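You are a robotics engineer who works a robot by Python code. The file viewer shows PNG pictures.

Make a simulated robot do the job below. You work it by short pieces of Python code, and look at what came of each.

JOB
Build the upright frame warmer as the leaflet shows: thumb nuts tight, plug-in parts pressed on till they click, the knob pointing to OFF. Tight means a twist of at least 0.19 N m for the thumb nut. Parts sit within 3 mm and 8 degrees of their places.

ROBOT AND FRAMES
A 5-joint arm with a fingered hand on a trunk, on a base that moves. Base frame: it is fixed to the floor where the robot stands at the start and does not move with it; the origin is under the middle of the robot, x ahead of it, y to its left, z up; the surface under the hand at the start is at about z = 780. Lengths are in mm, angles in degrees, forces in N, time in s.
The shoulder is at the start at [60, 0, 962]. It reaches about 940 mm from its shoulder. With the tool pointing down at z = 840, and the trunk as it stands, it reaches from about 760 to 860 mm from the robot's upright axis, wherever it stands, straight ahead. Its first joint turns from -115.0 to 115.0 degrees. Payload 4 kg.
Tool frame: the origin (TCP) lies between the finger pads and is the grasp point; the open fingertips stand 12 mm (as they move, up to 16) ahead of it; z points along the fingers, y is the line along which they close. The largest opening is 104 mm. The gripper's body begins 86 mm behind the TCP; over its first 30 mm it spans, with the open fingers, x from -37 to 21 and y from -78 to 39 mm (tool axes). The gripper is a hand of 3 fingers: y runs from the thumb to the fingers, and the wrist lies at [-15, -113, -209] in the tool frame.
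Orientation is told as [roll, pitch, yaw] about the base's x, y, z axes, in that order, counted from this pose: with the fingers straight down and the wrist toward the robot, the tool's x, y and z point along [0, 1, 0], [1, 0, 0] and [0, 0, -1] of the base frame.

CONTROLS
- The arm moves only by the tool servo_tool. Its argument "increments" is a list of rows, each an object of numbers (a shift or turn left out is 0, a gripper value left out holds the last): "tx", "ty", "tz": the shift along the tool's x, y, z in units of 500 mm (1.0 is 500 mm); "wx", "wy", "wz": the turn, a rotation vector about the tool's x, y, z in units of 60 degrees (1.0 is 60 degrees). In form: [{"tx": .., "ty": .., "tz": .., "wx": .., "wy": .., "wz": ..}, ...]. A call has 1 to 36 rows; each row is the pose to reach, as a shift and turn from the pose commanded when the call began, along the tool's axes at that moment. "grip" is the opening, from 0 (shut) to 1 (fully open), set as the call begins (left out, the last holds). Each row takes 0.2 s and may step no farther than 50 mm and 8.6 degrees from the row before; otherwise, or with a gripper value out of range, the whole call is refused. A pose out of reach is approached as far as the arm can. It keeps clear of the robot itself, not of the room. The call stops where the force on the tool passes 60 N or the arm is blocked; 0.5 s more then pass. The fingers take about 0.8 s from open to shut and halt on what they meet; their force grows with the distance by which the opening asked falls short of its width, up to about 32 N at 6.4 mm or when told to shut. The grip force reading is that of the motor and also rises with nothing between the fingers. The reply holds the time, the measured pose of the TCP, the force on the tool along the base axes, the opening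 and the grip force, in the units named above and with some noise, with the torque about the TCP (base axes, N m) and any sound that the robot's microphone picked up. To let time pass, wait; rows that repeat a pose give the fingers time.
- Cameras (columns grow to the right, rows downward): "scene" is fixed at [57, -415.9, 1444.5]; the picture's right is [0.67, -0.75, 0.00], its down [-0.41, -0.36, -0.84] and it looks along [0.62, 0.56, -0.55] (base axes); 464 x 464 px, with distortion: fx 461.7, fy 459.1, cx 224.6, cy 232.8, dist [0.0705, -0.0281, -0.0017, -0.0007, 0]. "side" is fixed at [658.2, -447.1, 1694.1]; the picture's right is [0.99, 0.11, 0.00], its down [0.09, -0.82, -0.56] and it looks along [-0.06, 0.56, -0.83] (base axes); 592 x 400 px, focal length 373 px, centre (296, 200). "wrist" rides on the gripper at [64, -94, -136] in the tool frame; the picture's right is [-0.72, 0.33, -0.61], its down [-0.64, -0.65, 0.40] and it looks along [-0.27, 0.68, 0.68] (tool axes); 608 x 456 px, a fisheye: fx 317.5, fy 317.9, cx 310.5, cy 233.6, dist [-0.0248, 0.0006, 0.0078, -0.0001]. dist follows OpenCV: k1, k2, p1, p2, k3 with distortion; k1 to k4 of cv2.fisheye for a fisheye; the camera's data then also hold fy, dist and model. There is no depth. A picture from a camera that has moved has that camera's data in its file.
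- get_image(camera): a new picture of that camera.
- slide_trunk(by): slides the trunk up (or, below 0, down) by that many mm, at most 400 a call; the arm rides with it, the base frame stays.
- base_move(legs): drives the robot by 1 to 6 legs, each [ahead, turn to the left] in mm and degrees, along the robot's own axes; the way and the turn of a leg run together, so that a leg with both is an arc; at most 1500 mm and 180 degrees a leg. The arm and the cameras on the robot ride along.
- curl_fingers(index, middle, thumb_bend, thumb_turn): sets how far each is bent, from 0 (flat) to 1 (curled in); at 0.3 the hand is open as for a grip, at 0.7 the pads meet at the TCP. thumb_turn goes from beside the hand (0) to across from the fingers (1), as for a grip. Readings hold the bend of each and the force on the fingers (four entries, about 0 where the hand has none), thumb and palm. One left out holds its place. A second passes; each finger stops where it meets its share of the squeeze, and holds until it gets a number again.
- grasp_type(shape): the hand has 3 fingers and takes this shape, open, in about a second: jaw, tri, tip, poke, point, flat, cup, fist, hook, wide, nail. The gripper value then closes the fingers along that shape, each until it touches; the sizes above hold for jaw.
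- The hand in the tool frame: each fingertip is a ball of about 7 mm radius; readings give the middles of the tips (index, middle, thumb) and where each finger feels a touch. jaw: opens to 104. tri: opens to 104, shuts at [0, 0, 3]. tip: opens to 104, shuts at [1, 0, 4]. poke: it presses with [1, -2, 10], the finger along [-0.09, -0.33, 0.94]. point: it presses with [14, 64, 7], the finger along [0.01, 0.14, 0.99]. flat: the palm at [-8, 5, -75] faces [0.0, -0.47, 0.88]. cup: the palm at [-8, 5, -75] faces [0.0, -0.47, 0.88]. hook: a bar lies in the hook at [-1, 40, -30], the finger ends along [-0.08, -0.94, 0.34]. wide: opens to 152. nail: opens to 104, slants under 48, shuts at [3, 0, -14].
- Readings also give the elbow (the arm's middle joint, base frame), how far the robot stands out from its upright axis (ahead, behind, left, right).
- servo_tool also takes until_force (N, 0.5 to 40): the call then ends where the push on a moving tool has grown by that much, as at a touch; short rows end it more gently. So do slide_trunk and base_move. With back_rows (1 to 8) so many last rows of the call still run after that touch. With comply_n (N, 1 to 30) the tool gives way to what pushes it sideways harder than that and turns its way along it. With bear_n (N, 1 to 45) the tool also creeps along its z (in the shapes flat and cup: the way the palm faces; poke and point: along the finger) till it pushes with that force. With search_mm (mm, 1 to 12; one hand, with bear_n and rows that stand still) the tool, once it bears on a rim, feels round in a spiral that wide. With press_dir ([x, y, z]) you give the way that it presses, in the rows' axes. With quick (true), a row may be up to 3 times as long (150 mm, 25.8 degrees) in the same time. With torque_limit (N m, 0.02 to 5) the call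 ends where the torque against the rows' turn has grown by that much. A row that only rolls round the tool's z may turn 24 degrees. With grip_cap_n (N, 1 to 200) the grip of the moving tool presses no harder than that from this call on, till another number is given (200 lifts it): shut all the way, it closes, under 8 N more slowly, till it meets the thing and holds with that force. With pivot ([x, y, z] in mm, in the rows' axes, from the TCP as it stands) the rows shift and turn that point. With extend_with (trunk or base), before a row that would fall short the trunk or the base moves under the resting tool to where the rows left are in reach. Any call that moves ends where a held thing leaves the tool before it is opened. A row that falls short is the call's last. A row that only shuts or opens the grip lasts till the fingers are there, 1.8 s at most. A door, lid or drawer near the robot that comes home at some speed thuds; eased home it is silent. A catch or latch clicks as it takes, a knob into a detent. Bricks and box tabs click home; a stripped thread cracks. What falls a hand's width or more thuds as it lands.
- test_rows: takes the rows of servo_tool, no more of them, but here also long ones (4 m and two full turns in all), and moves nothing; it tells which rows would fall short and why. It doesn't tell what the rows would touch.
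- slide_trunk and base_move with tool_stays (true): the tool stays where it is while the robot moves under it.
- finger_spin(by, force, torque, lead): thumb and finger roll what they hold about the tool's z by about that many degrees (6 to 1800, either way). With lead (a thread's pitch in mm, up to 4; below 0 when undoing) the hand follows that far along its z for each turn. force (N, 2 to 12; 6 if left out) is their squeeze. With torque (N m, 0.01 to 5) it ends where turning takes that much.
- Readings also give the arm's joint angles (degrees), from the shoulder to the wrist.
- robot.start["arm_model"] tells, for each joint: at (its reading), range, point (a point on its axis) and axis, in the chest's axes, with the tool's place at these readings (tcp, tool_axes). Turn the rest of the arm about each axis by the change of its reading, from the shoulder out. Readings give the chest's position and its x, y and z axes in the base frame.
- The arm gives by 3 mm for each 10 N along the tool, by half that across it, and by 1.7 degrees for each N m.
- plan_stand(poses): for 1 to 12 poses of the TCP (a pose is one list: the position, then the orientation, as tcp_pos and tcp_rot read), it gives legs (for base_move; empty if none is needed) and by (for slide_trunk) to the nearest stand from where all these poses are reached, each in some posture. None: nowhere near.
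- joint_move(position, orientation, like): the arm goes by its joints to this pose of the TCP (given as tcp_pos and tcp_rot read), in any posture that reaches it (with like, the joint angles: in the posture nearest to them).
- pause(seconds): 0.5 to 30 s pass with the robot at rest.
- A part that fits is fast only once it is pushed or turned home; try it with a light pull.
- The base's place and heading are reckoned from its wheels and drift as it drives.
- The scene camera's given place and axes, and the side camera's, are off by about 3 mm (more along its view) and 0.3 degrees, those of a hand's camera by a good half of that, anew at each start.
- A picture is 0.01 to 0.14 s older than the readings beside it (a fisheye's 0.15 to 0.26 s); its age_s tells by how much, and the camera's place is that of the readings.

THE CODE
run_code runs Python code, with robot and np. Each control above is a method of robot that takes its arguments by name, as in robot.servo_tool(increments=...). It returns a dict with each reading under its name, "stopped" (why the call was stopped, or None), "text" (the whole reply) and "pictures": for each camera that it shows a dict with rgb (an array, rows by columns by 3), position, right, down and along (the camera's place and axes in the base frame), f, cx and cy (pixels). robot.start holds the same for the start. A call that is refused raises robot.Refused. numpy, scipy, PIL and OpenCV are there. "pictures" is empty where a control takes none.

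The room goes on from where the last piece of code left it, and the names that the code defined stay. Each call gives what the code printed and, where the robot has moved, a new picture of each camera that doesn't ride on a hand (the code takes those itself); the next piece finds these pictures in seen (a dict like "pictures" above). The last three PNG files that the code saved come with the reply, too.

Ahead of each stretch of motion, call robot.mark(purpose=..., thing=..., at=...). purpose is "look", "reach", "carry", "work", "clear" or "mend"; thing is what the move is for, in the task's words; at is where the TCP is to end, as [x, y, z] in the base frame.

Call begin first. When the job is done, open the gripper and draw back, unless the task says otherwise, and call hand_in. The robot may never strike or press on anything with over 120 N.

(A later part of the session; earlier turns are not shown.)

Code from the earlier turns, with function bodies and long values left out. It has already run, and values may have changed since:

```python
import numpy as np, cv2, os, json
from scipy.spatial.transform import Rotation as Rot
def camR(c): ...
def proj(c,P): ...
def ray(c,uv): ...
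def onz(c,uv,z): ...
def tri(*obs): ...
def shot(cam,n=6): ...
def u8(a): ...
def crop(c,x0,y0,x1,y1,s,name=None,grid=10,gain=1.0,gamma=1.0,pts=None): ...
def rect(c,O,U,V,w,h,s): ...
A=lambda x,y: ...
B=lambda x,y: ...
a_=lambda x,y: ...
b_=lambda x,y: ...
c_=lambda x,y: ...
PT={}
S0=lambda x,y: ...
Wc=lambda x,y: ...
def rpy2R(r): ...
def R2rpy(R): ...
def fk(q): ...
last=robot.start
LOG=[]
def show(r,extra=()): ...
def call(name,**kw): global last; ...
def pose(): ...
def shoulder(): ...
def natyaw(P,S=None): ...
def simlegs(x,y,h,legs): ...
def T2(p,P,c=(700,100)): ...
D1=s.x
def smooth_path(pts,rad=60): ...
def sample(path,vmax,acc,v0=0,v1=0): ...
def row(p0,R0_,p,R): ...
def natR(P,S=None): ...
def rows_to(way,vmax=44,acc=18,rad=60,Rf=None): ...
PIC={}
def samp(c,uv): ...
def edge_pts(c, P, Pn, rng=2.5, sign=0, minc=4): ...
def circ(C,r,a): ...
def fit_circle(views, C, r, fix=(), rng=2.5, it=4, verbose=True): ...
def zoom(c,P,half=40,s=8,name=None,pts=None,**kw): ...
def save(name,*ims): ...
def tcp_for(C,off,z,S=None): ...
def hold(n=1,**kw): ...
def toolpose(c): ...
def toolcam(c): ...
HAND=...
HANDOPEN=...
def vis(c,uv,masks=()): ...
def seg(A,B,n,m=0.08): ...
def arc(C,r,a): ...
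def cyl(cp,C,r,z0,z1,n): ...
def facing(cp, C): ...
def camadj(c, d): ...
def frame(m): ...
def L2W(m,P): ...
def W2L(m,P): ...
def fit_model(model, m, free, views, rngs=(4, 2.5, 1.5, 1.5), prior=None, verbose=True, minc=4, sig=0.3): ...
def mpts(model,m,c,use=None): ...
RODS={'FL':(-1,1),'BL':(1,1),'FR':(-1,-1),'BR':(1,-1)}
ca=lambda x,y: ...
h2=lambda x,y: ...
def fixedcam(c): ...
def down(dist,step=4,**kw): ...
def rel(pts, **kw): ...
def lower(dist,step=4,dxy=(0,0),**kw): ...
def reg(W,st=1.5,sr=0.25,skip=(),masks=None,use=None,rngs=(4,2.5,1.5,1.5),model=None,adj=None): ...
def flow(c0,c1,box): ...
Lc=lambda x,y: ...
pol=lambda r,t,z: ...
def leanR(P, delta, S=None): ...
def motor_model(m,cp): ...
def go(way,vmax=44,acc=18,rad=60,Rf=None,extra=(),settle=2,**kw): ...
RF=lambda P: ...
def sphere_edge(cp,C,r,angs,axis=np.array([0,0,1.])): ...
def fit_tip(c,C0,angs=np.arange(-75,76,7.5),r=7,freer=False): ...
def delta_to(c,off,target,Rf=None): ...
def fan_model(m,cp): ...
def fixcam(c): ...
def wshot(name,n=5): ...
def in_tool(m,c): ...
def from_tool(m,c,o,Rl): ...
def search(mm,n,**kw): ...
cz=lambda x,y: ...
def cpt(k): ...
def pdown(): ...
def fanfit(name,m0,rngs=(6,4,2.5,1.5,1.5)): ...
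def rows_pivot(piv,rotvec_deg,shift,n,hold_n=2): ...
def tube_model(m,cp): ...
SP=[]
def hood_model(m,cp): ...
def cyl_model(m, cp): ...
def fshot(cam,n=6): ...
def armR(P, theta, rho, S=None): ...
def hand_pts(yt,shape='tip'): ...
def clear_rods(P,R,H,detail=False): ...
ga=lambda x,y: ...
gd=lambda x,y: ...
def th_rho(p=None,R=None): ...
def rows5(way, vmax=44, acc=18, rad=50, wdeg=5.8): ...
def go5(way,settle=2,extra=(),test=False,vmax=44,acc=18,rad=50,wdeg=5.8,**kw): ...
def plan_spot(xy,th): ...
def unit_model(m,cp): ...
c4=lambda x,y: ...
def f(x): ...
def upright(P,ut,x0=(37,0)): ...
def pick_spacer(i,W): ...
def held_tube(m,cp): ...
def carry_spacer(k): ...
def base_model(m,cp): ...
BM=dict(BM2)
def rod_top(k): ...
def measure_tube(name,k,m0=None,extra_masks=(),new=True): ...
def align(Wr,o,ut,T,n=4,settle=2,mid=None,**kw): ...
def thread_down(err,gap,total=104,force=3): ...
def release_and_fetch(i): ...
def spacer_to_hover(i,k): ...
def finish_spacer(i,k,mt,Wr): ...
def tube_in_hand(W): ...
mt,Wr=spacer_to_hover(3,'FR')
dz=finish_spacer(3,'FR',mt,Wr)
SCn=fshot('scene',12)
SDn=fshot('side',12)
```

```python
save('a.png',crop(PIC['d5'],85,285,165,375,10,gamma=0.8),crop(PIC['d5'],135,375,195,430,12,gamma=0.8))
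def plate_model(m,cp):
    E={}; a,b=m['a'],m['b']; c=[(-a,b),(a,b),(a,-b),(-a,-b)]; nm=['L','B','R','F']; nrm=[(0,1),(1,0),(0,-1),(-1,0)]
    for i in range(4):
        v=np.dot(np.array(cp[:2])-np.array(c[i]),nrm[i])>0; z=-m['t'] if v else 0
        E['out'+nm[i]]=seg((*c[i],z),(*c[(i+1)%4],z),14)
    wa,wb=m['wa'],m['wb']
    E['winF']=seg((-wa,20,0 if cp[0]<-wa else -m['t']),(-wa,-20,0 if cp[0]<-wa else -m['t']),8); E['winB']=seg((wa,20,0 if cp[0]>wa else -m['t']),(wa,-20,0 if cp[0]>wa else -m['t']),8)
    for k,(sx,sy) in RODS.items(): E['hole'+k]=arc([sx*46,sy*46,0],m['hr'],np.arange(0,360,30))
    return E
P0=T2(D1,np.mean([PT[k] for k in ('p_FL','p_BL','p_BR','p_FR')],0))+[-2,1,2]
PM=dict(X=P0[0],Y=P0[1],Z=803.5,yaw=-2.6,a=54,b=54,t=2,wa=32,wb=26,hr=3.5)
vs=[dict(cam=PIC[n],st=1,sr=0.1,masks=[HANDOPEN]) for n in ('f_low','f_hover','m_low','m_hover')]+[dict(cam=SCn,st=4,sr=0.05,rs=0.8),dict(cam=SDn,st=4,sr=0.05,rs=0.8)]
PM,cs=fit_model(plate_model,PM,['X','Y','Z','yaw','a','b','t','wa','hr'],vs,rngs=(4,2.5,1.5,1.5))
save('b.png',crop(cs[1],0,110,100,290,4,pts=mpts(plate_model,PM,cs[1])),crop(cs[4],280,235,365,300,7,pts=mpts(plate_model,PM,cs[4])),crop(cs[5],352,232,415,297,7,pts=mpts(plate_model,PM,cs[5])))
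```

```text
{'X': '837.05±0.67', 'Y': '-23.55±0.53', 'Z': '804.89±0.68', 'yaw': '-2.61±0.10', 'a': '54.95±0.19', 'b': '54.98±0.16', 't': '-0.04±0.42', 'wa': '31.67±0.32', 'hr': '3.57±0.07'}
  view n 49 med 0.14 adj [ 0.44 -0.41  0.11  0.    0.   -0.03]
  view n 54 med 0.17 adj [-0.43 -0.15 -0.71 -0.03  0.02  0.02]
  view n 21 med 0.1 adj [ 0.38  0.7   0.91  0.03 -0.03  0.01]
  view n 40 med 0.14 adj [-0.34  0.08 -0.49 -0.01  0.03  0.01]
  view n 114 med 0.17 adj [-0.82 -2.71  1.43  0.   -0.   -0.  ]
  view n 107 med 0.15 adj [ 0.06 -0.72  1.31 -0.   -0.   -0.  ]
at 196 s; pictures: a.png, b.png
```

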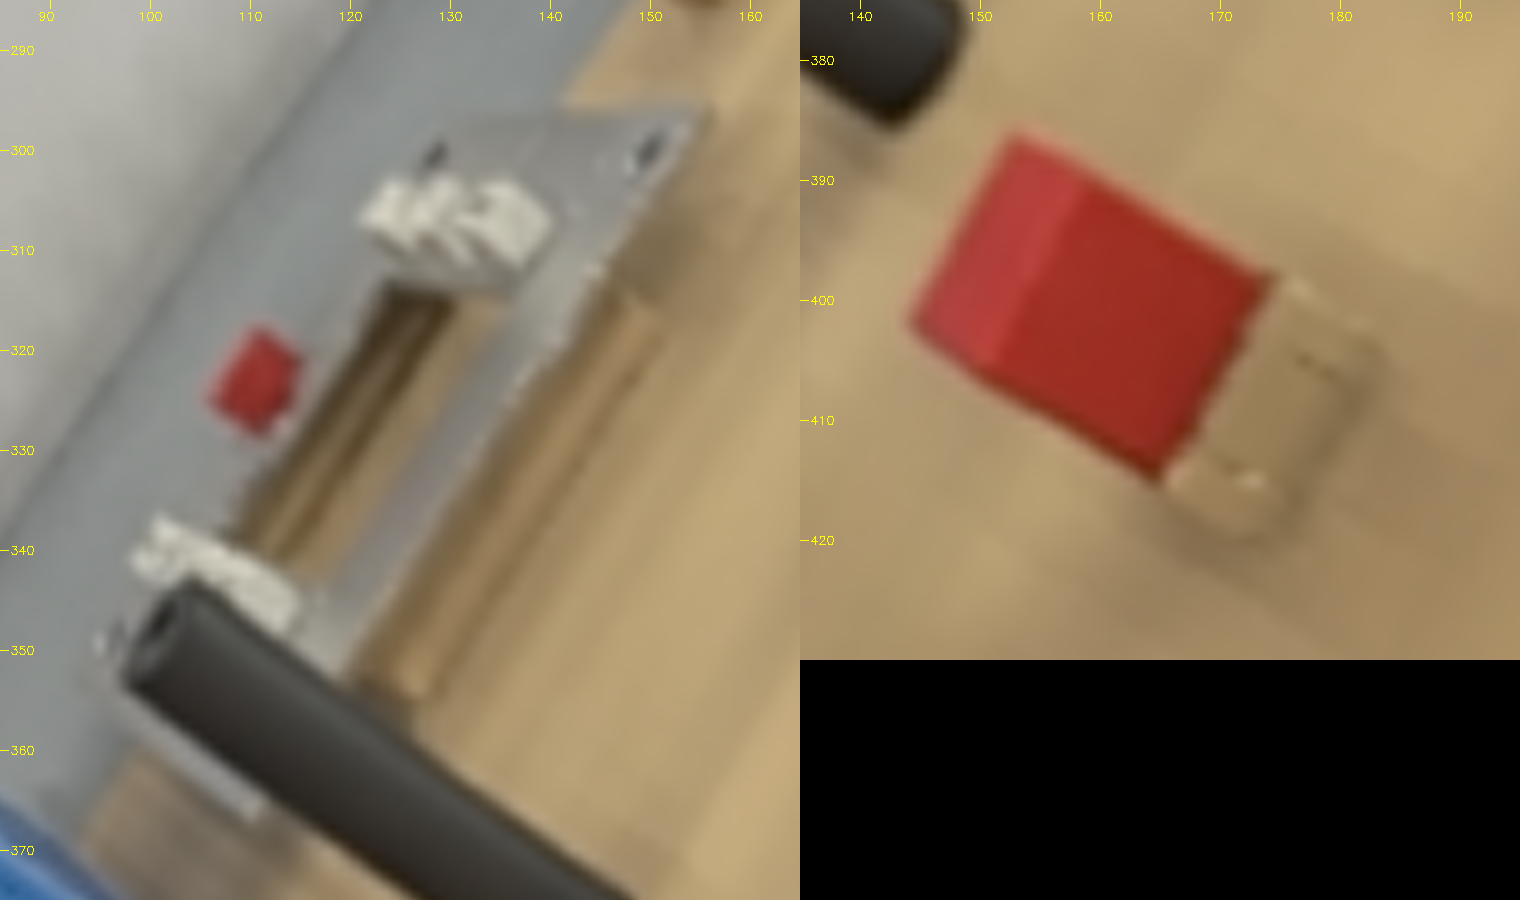

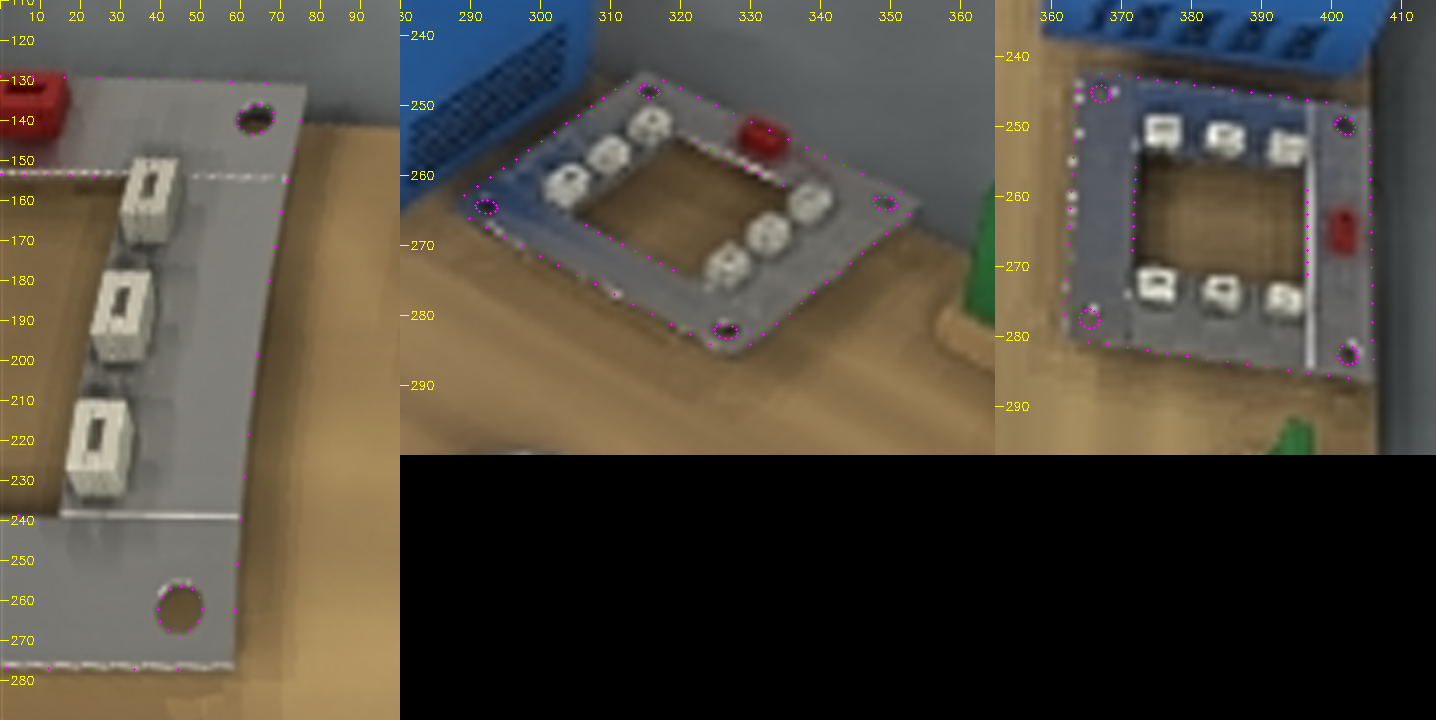

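```python
import inspect
cs=fshot('scene'); cd=fshot('side')
print(cs.keys())
from PIL import Image
Image.fromarray(np.clip(cs['rgb'],0,255).astype(np.uint8)).resize((1392,1392),Image.LANCZOS).save('a_scene.png')
Image.fromarray(np.clip(cd['rgb'],0,255).astype(np.uint8)).resize((1776,1200),Image.LANCZOS).save('a_side.png')
print(list(PIC.keys()))
import os
print(os.getcwd(), sorted(os.listdir('.'))[:200])
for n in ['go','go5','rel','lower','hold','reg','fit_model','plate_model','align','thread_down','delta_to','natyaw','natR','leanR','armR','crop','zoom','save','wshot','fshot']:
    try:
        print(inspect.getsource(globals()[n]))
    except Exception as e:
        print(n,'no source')
```

```text
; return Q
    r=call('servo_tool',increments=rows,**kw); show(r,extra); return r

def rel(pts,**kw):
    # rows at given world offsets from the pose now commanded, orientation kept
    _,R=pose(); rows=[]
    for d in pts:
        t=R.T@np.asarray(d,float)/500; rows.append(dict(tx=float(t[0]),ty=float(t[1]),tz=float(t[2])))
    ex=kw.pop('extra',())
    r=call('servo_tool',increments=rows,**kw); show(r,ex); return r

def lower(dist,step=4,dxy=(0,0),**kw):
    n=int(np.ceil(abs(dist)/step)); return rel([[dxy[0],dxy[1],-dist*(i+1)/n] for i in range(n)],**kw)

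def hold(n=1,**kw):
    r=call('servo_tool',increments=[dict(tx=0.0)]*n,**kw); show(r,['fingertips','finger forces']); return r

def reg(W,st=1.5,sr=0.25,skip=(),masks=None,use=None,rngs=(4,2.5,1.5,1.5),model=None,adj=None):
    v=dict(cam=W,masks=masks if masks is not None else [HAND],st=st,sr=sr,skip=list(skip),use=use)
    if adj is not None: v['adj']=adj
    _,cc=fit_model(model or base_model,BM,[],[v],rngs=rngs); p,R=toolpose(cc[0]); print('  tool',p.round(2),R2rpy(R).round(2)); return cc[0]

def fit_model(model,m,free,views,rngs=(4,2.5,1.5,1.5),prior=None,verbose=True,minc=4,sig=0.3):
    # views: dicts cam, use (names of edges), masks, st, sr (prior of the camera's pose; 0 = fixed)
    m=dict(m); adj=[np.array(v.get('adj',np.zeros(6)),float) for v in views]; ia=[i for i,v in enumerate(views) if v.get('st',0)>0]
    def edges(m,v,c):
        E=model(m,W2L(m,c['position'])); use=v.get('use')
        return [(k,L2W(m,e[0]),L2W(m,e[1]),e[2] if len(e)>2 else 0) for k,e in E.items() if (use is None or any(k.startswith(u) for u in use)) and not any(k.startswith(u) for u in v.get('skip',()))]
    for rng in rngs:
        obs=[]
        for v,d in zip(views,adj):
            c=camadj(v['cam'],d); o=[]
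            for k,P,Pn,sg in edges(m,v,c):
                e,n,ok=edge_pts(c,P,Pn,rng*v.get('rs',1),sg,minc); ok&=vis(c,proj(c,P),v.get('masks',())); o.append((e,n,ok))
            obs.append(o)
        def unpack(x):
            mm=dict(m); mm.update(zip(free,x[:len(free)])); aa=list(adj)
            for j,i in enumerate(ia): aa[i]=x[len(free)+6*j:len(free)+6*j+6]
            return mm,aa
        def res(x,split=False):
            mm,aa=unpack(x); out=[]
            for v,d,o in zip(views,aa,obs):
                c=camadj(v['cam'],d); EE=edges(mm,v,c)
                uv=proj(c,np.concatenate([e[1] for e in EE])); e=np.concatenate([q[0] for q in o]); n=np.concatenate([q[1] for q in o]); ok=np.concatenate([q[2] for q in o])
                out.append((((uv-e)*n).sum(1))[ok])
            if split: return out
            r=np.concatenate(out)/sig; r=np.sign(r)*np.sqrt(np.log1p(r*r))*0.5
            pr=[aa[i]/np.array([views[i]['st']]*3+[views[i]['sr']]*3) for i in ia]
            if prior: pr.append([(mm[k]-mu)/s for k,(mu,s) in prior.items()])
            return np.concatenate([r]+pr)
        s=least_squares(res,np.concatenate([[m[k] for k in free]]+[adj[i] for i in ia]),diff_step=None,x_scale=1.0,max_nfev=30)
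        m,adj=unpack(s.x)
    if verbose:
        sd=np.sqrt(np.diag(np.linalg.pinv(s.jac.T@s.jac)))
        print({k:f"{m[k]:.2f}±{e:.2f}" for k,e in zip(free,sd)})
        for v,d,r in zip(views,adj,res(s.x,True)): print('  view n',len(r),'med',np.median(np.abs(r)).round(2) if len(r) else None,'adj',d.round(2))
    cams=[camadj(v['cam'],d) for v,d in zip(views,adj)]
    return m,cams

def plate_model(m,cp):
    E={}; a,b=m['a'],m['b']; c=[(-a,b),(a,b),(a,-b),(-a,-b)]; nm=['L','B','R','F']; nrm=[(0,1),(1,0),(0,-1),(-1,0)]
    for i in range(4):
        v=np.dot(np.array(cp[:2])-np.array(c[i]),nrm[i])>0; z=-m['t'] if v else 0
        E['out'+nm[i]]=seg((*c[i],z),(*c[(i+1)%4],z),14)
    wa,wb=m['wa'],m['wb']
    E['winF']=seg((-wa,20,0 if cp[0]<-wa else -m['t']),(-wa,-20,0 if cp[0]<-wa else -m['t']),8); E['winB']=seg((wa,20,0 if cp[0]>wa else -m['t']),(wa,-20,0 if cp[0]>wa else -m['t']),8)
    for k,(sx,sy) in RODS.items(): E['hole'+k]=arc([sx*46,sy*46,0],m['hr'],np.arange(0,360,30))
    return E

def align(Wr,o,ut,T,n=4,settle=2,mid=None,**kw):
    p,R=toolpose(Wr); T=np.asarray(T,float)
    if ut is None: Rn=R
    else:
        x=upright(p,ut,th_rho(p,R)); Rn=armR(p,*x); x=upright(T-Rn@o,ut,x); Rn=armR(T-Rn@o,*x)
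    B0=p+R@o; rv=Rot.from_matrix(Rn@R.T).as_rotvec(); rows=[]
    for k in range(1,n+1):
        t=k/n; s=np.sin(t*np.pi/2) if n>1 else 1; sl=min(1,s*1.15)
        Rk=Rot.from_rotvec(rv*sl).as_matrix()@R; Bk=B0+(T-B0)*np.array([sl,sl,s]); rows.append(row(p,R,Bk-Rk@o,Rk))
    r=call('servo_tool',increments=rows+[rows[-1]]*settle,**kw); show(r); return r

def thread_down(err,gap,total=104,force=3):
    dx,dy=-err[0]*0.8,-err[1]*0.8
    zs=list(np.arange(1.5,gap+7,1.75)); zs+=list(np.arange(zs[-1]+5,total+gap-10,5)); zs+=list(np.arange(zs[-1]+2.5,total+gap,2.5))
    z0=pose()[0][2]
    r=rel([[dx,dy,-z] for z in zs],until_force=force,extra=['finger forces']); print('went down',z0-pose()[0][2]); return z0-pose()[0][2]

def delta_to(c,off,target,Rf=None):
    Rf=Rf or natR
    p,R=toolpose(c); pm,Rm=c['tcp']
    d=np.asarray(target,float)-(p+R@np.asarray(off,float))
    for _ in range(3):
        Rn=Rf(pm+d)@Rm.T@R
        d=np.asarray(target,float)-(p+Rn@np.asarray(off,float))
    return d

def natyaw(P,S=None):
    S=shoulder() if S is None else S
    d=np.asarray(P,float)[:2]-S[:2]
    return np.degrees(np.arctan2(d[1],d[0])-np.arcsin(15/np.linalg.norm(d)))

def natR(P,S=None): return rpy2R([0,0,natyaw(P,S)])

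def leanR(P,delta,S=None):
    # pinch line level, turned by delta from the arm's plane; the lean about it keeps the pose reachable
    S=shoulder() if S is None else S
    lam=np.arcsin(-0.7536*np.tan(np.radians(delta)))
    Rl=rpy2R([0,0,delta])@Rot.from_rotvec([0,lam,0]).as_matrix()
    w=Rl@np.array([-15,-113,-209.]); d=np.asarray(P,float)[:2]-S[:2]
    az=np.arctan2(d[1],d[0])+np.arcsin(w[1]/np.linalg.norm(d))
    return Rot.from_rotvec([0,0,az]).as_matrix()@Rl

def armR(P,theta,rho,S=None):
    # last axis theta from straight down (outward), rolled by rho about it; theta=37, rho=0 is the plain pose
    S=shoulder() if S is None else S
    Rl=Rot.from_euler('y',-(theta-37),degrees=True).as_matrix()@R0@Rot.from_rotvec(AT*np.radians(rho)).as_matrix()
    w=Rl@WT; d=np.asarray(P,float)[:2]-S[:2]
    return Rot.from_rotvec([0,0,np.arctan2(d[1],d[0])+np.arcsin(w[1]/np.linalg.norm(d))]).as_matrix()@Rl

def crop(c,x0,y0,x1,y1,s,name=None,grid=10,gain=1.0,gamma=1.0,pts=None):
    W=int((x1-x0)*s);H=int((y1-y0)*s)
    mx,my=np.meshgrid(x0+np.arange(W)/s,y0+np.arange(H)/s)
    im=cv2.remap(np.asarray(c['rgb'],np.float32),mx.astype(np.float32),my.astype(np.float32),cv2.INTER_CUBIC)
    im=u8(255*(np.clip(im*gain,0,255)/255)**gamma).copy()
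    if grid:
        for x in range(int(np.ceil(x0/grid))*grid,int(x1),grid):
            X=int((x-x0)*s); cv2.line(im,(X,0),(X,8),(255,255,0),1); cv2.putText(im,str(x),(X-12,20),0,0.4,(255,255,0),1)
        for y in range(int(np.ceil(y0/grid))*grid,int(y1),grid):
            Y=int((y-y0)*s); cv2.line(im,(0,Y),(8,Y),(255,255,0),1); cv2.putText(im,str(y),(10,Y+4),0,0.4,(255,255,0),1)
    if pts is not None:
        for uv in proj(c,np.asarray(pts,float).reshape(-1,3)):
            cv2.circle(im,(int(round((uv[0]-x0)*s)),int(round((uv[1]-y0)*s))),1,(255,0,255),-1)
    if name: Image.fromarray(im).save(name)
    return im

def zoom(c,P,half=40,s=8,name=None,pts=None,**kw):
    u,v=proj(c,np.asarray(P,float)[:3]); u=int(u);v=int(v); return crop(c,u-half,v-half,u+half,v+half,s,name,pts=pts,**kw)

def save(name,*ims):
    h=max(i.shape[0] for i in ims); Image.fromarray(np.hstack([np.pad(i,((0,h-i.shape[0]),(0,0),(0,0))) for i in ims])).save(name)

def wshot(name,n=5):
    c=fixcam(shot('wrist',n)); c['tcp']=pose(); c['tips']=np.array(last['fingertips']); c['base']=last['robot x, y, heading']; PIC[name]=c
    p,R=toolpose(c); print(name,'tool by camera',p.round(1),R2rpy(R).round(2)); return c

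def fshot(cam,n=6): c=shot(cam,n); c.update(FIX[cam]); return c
at 196 s; pictures: a_scene.png, a_side.png
```

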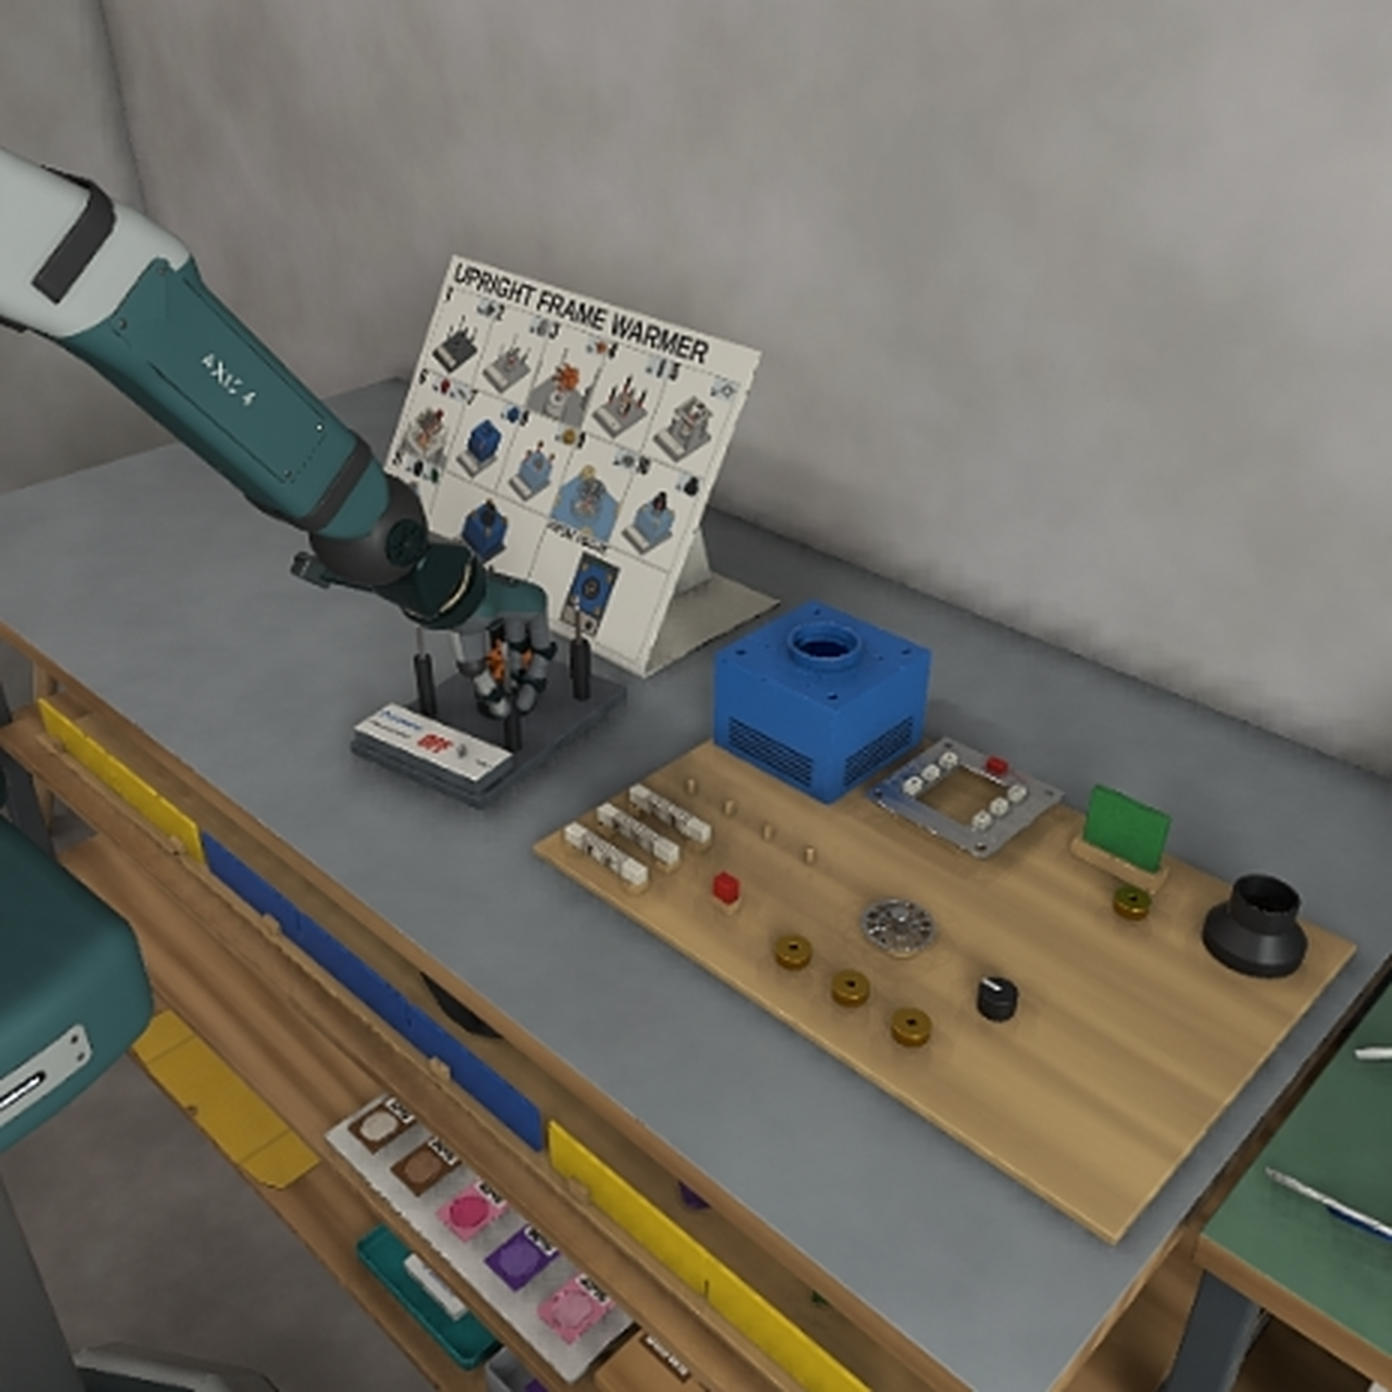

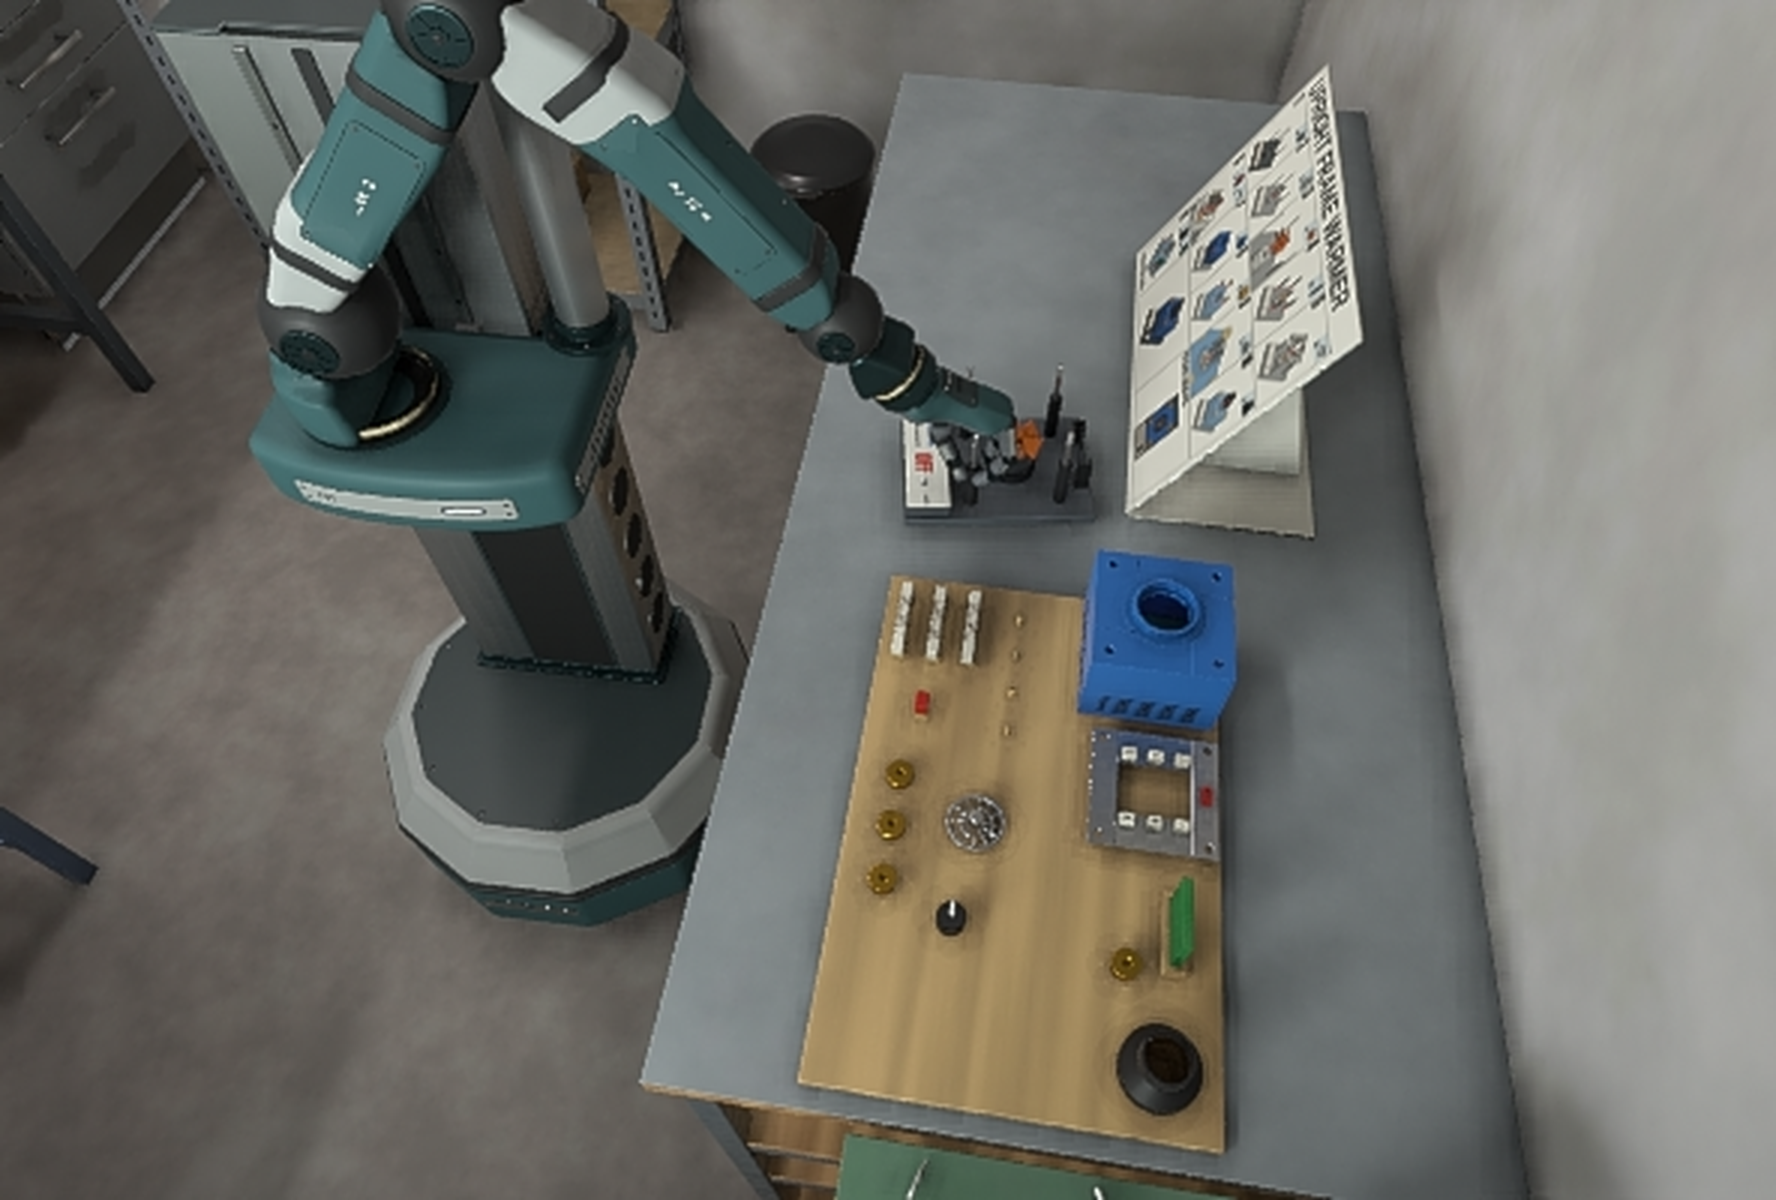

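```python
cs=fshot('scene',12); cd=fshot('side',12)
Pc=[PM['X'],PM['Y'],PM['Z']]
save('a_scene.png',zoom(cs,Pc,45,11,gamma=0.8))
save('a_side.png',zoom(cd,Pc,45,11,gamma=0.8))
print(last.keys()); print(last['text'])
```

```text
dict_keys(['stopped', 'text', 'time', 'tcp_pos', 'tcp_rot', 'contact_force', 'ft_torque', 'gripper_width', 'grip_force', 'shape', 'bend', 'finger forces', 'fingertips', 'touch', 'joint angles', 'elbow', "joints allow a turn about the tool's z of", 'trunk travel left (down, up)', 'robot x, y, heading', 'stands out', 'chest position', 'chest axes', 'stopped in row 28', 'pictures'])
time: 196.2
tcp_pos: [660.4, 288.5, 844.5]
tcp_rot: [-0.8, -3.3, 3.8]
contact_force: [-0.7, -0.2, 1.5]
ft_torque: [0.01, 0.0, 0.01]
gripper_width: 3.3
grip_force: 10.7
shape: tri
bend: [0.69, 0.7, 0.67, 1.0]
finger forces: [6.9, 7.9, 0.0, 0.0, 10.6, 0.0]
fingertips: [[8.6, 8.6, 4.8], [-8.9, 5.8, 4.0], [0.0, -10.6, 3.4]]
touch: [[5.5, 4.5, 3.5], [-5.3, 3.1, 4.3], [-1.6, -6.0, 3.6]]
joint angles: [-93.2, 30.0, 0.0, 113.0, 0.0, -3.5, -1.3]
elbow: [291.7, 258.3, 1308.3]
joints allow a turn about the tool's z of: [0.0, 0.0]
trunk travel left (down, up): [-546.0, 444.0]
robot x, y, heading: [86.5, 308.3, -90.6]
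stands out: [286.0, 286.0, 616.0, 326.0]
chest position: [90.3, 308.9, 1032.5]
chest axes: [[-0.0098, -1.0, 0.0], [1.0, -0.0098, -0.0002], [0.0002, 0.0, 1.0]]
stopped in row 28: the force on the tool changed by as much as was asked; the commanded pose now lies on the row's line, as far along as the tool got
at 196 s; pictures: a_scene.png, a_side.png
```

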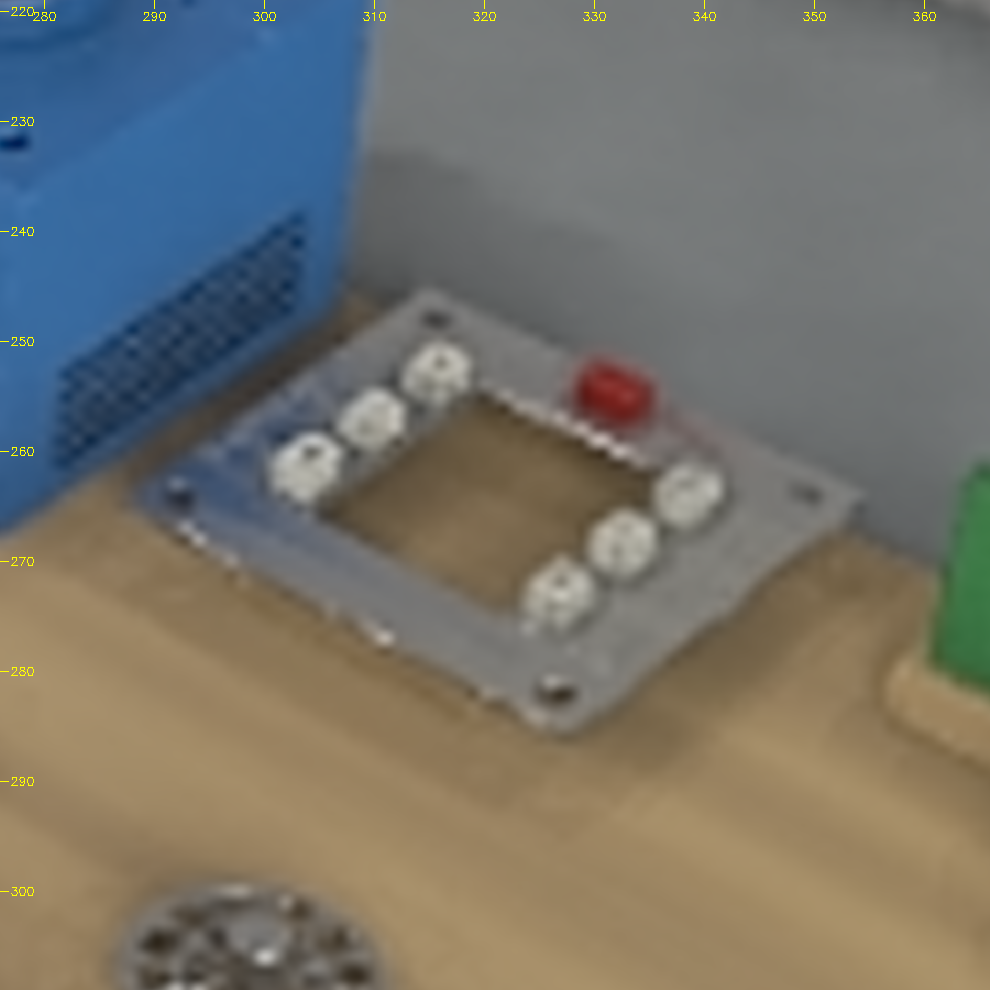

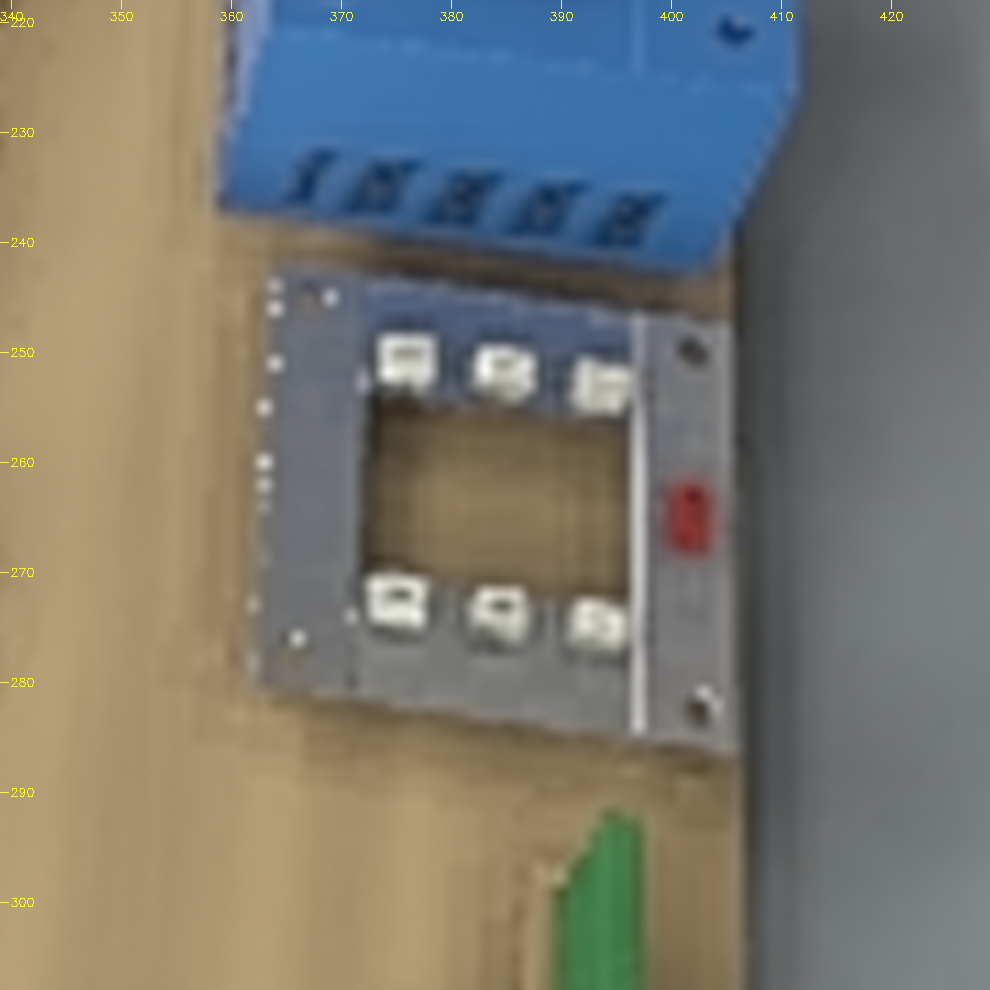

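```python
for k in ['s0h','s1h','s2h','s3h','f_hover','f_lift','m_hover']:
    c=PIC[k]; print(k,c['position'].round(0),proj(c,np.array(Pc)).round(0))
save('a.png',zoom(PIC['s3h'],Pc,90,6,gamma=0.8))
save('b.png',zoom(PIC['f_hover'],Pc,90,6,gamma=0.8))
save('c.png',crop(PIC['s1h'],0,0,608,456,2,gamma=0.8,grid=50))
```

```text
s0h [ 630.  229. 1002.] [406. 276.]
s1h [ 633.  193. 1004.] [376. 251.]
s2h [ 636.  157. 1004.] [345. 226.]
s3h [ 638.  123. 1006.] [312. 202.]
f_hover [ 713. -104.  983.] [ -8. 194.]
f_lift [ 708. -104.  959.] [-17. 169.]
m_hover [ 644. -140. 1019.] [-23. 115.]
at 196 s; pictures: a.png, b.png, c.png
```

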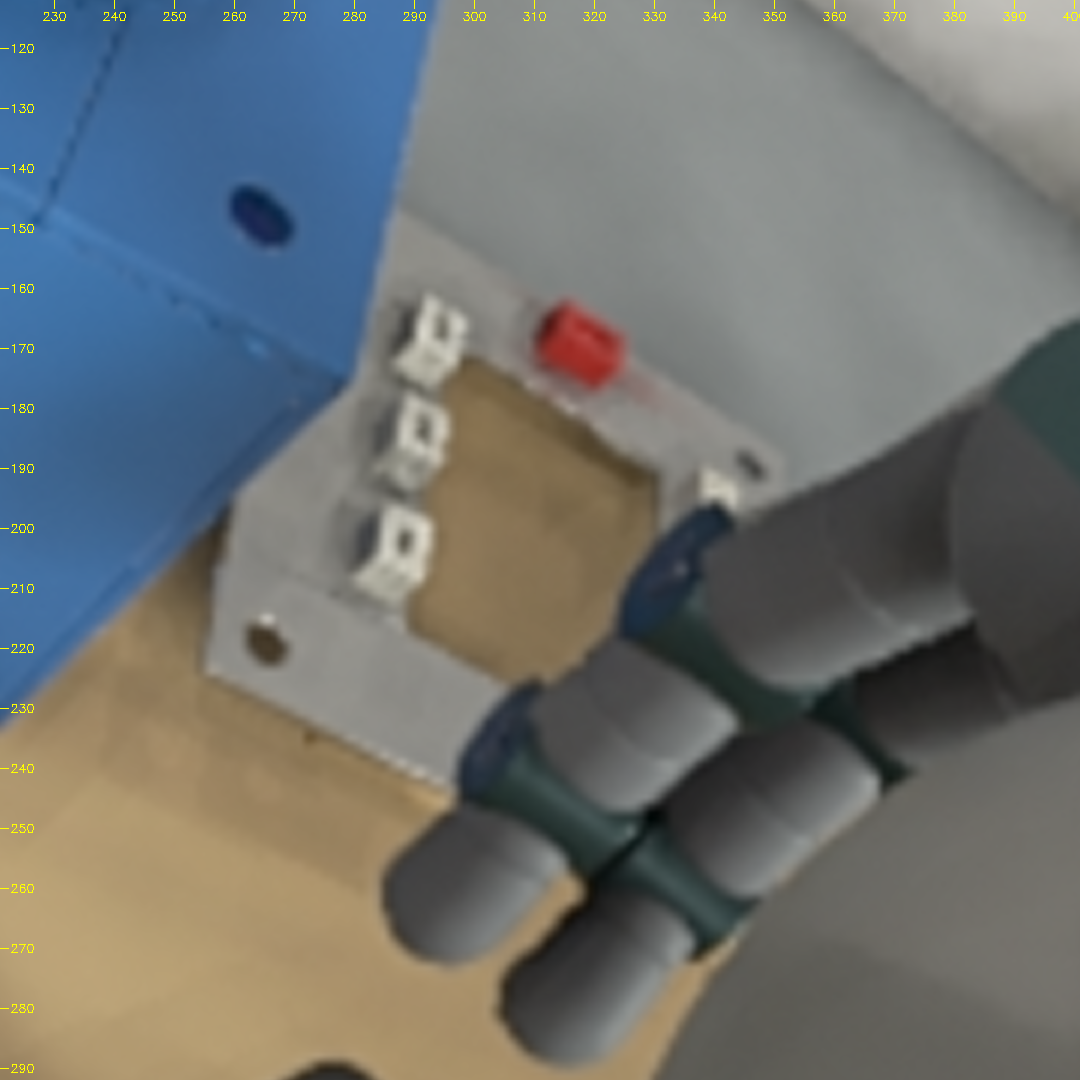

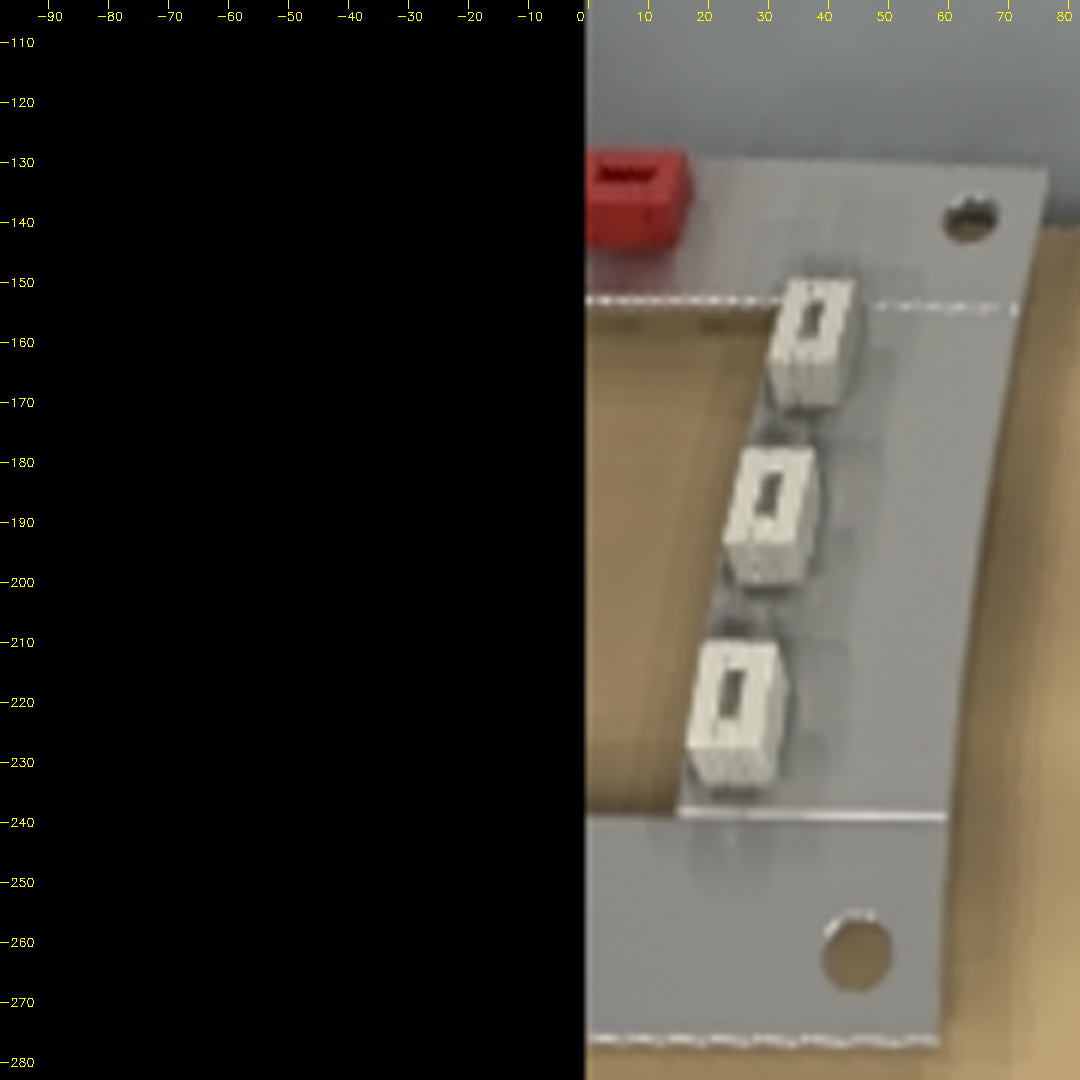

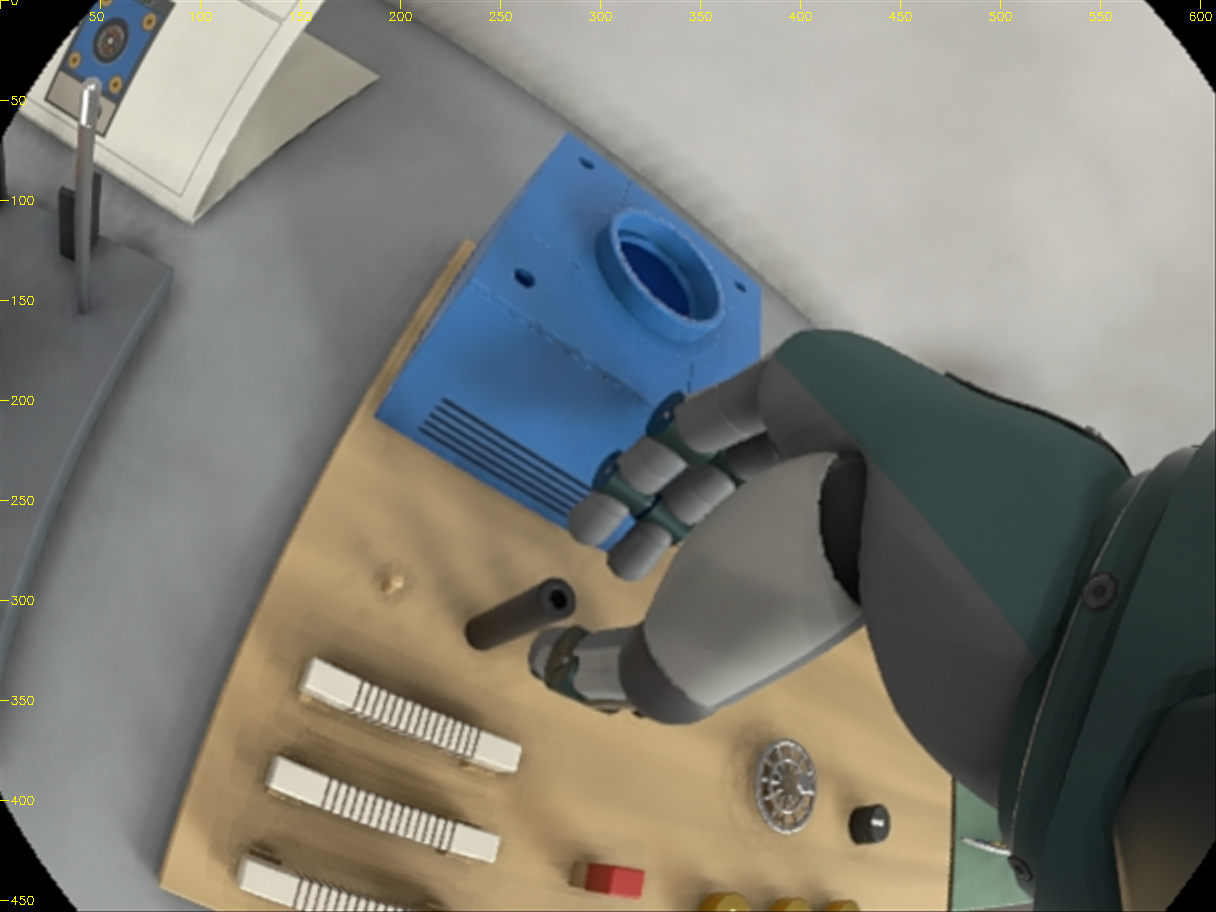

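```python
print(HAND,HANDOPEN)
CORR=dict(R=np.eye(3),t=np.zeros(3))   # odometry -> bench (stand-1) frame
def corr_reading(r):
    r=dict(r); Rc,t=CORR['R'],CORR['t']
    r['tcp_pos']=[round(float(v),1) for v in Rc@np.array(r['tcp_pos'],float)+t]
    r['tcp_rot']=[round(float(v),2) for v in R2rpy(Rc@rpy2R(r['tcp_rot']))]
    r['chest position']=list(Rc@np.array(r['chest position'],float)+t)
    r['chest axes']=[list(Rc@np.array(a,float)) for a in r['chest axes']]
    return r
def call(name,**kw):
    global last,lastraw
    r=getattr(robot,name)(**kw); lastraw=r; last=corr_reading(r); LOG.append((name,kw,{k:v for k,v in r.items() if k!='pictures'})); return last
lastraw=last
def cam_move(c,Rc,t):
    c=dict(c); c['position']=Rc@np.asarray(c['position'],float)+t
    for k in ('right','down','along'): c[k]=Rc@np.asarray(c[k],float)
    return c
def wshot(name,n=5):
    c=cam_move(fixcam(shot('wrist',n)),CORR['R'],CORR['t']); c['tcp']=pose(); c['tips']=np.array(last['fingertips']); c['base']=last['robot x, y, heading']; PIC[name]=c
    p,R=toolpose(c); print(name,'tool by camera',p.round(1),R2rpy(R).round(2)); return c
def recorr(W,Wr,at,gain_yaw=1.0):
    # fold the planar part of a registration (W as read, Wr as registered) into CORR, exact at the point 'at'
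    global last
    Rd=camR(Wr).T@camR(W); at=np.asarray(at,float)
    a2=np.asarray(Wr['position'])+Rd@(at-np.asarray(W['position'])); d=a2-at; d[2]=0
    yaw=Rot.from_matrix(Rd).as_rotvec()[2]*gain_yaw; Rz=Rot.from_rotvec([0,0,yaw]).as_matrix(); t=at+d-Rz@at
    CORR['R'],CORR['t']=Rz@CORR['R'],Rz@CORR['t']+t; last=corr_reading(lastraw)
    print('recorr by',d.round(2),round(np.degrees(yaw),2),' total at 700,200:',(CORR['R']@[700,200,0]+CORR['t']-[700,200,0]).round(1),round(np.degrees(Rot.from_matrix(CORR['R']).as_rotvec()[2]),2))
def drive_for(P,yaw):
    # way ahead so that the plain pose at P has this yaw
    S=shoulder(); h=np.array(last['chest axes'][0],float)
    from scipy.optimize import brentq
    return brentq(lambda d:natyaw(P,S+h*d)-yaw,-900,900)
def drive(d,**kw):
    r=call('base_move',legs=[[float(d),0]],**kw); show(r,['robot x, y, heading']); print('shoulder',shoulder().round(1)); return r
Pc=np.array([PM['X'],PM['Y'],PM['Z']]); d=drive_for(Pc,PM['yaw']); print(d)
H0=Pc-np.array(last['chest axes'][0])*d; H0[2]=935; print(H0,natyaw(H0))
p,_=pose(); rows=rows_to([[p[0],p[1],945],H0],44,18,60,None); print(len(rows),robot.test_rows(increments=rows)['text'])
```

```text
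[[388. 165.]
 [330. 195.]
 [295. 230.]
 [280. 262.]
 [245. 285.]
 [245. 360.]
 [300. 370.]
 [350. 378.]
 [430. 325.]
 [445. 375.]
 [495. 410.]
 [505. 456.]
 [608. 456.]
 [608. 200.]
 [480. 178.]
 [410. 158.]] [[388. 165.]
 [330. 190.]
 [295. 225.]
 [295. 255.]
 [312. 275.]
 [310. 315.]
 [245. 340.]
 [228. 400.]
 [260. 412.]
 [305. 402.]
 [350. 378.]
 [430. 325.]
 [445. 375.]
 [495. 410.]
 [505. 456.]
 [608. 456.]
 [608. 200.]
 [480. 178.]
 [410. 158.]]
253.34694639908108
[839.53634507 229.79527487 935.        ] -2.60540818587804
9 every row is in reach
fingertips at the last pose, as now bent (base frame): [[846.0, 238.0, 931.0], [844.0, 220.0, 931.0], [827.0, 230.0, 932.0]]
at 196 s; pictures: scene, side
```

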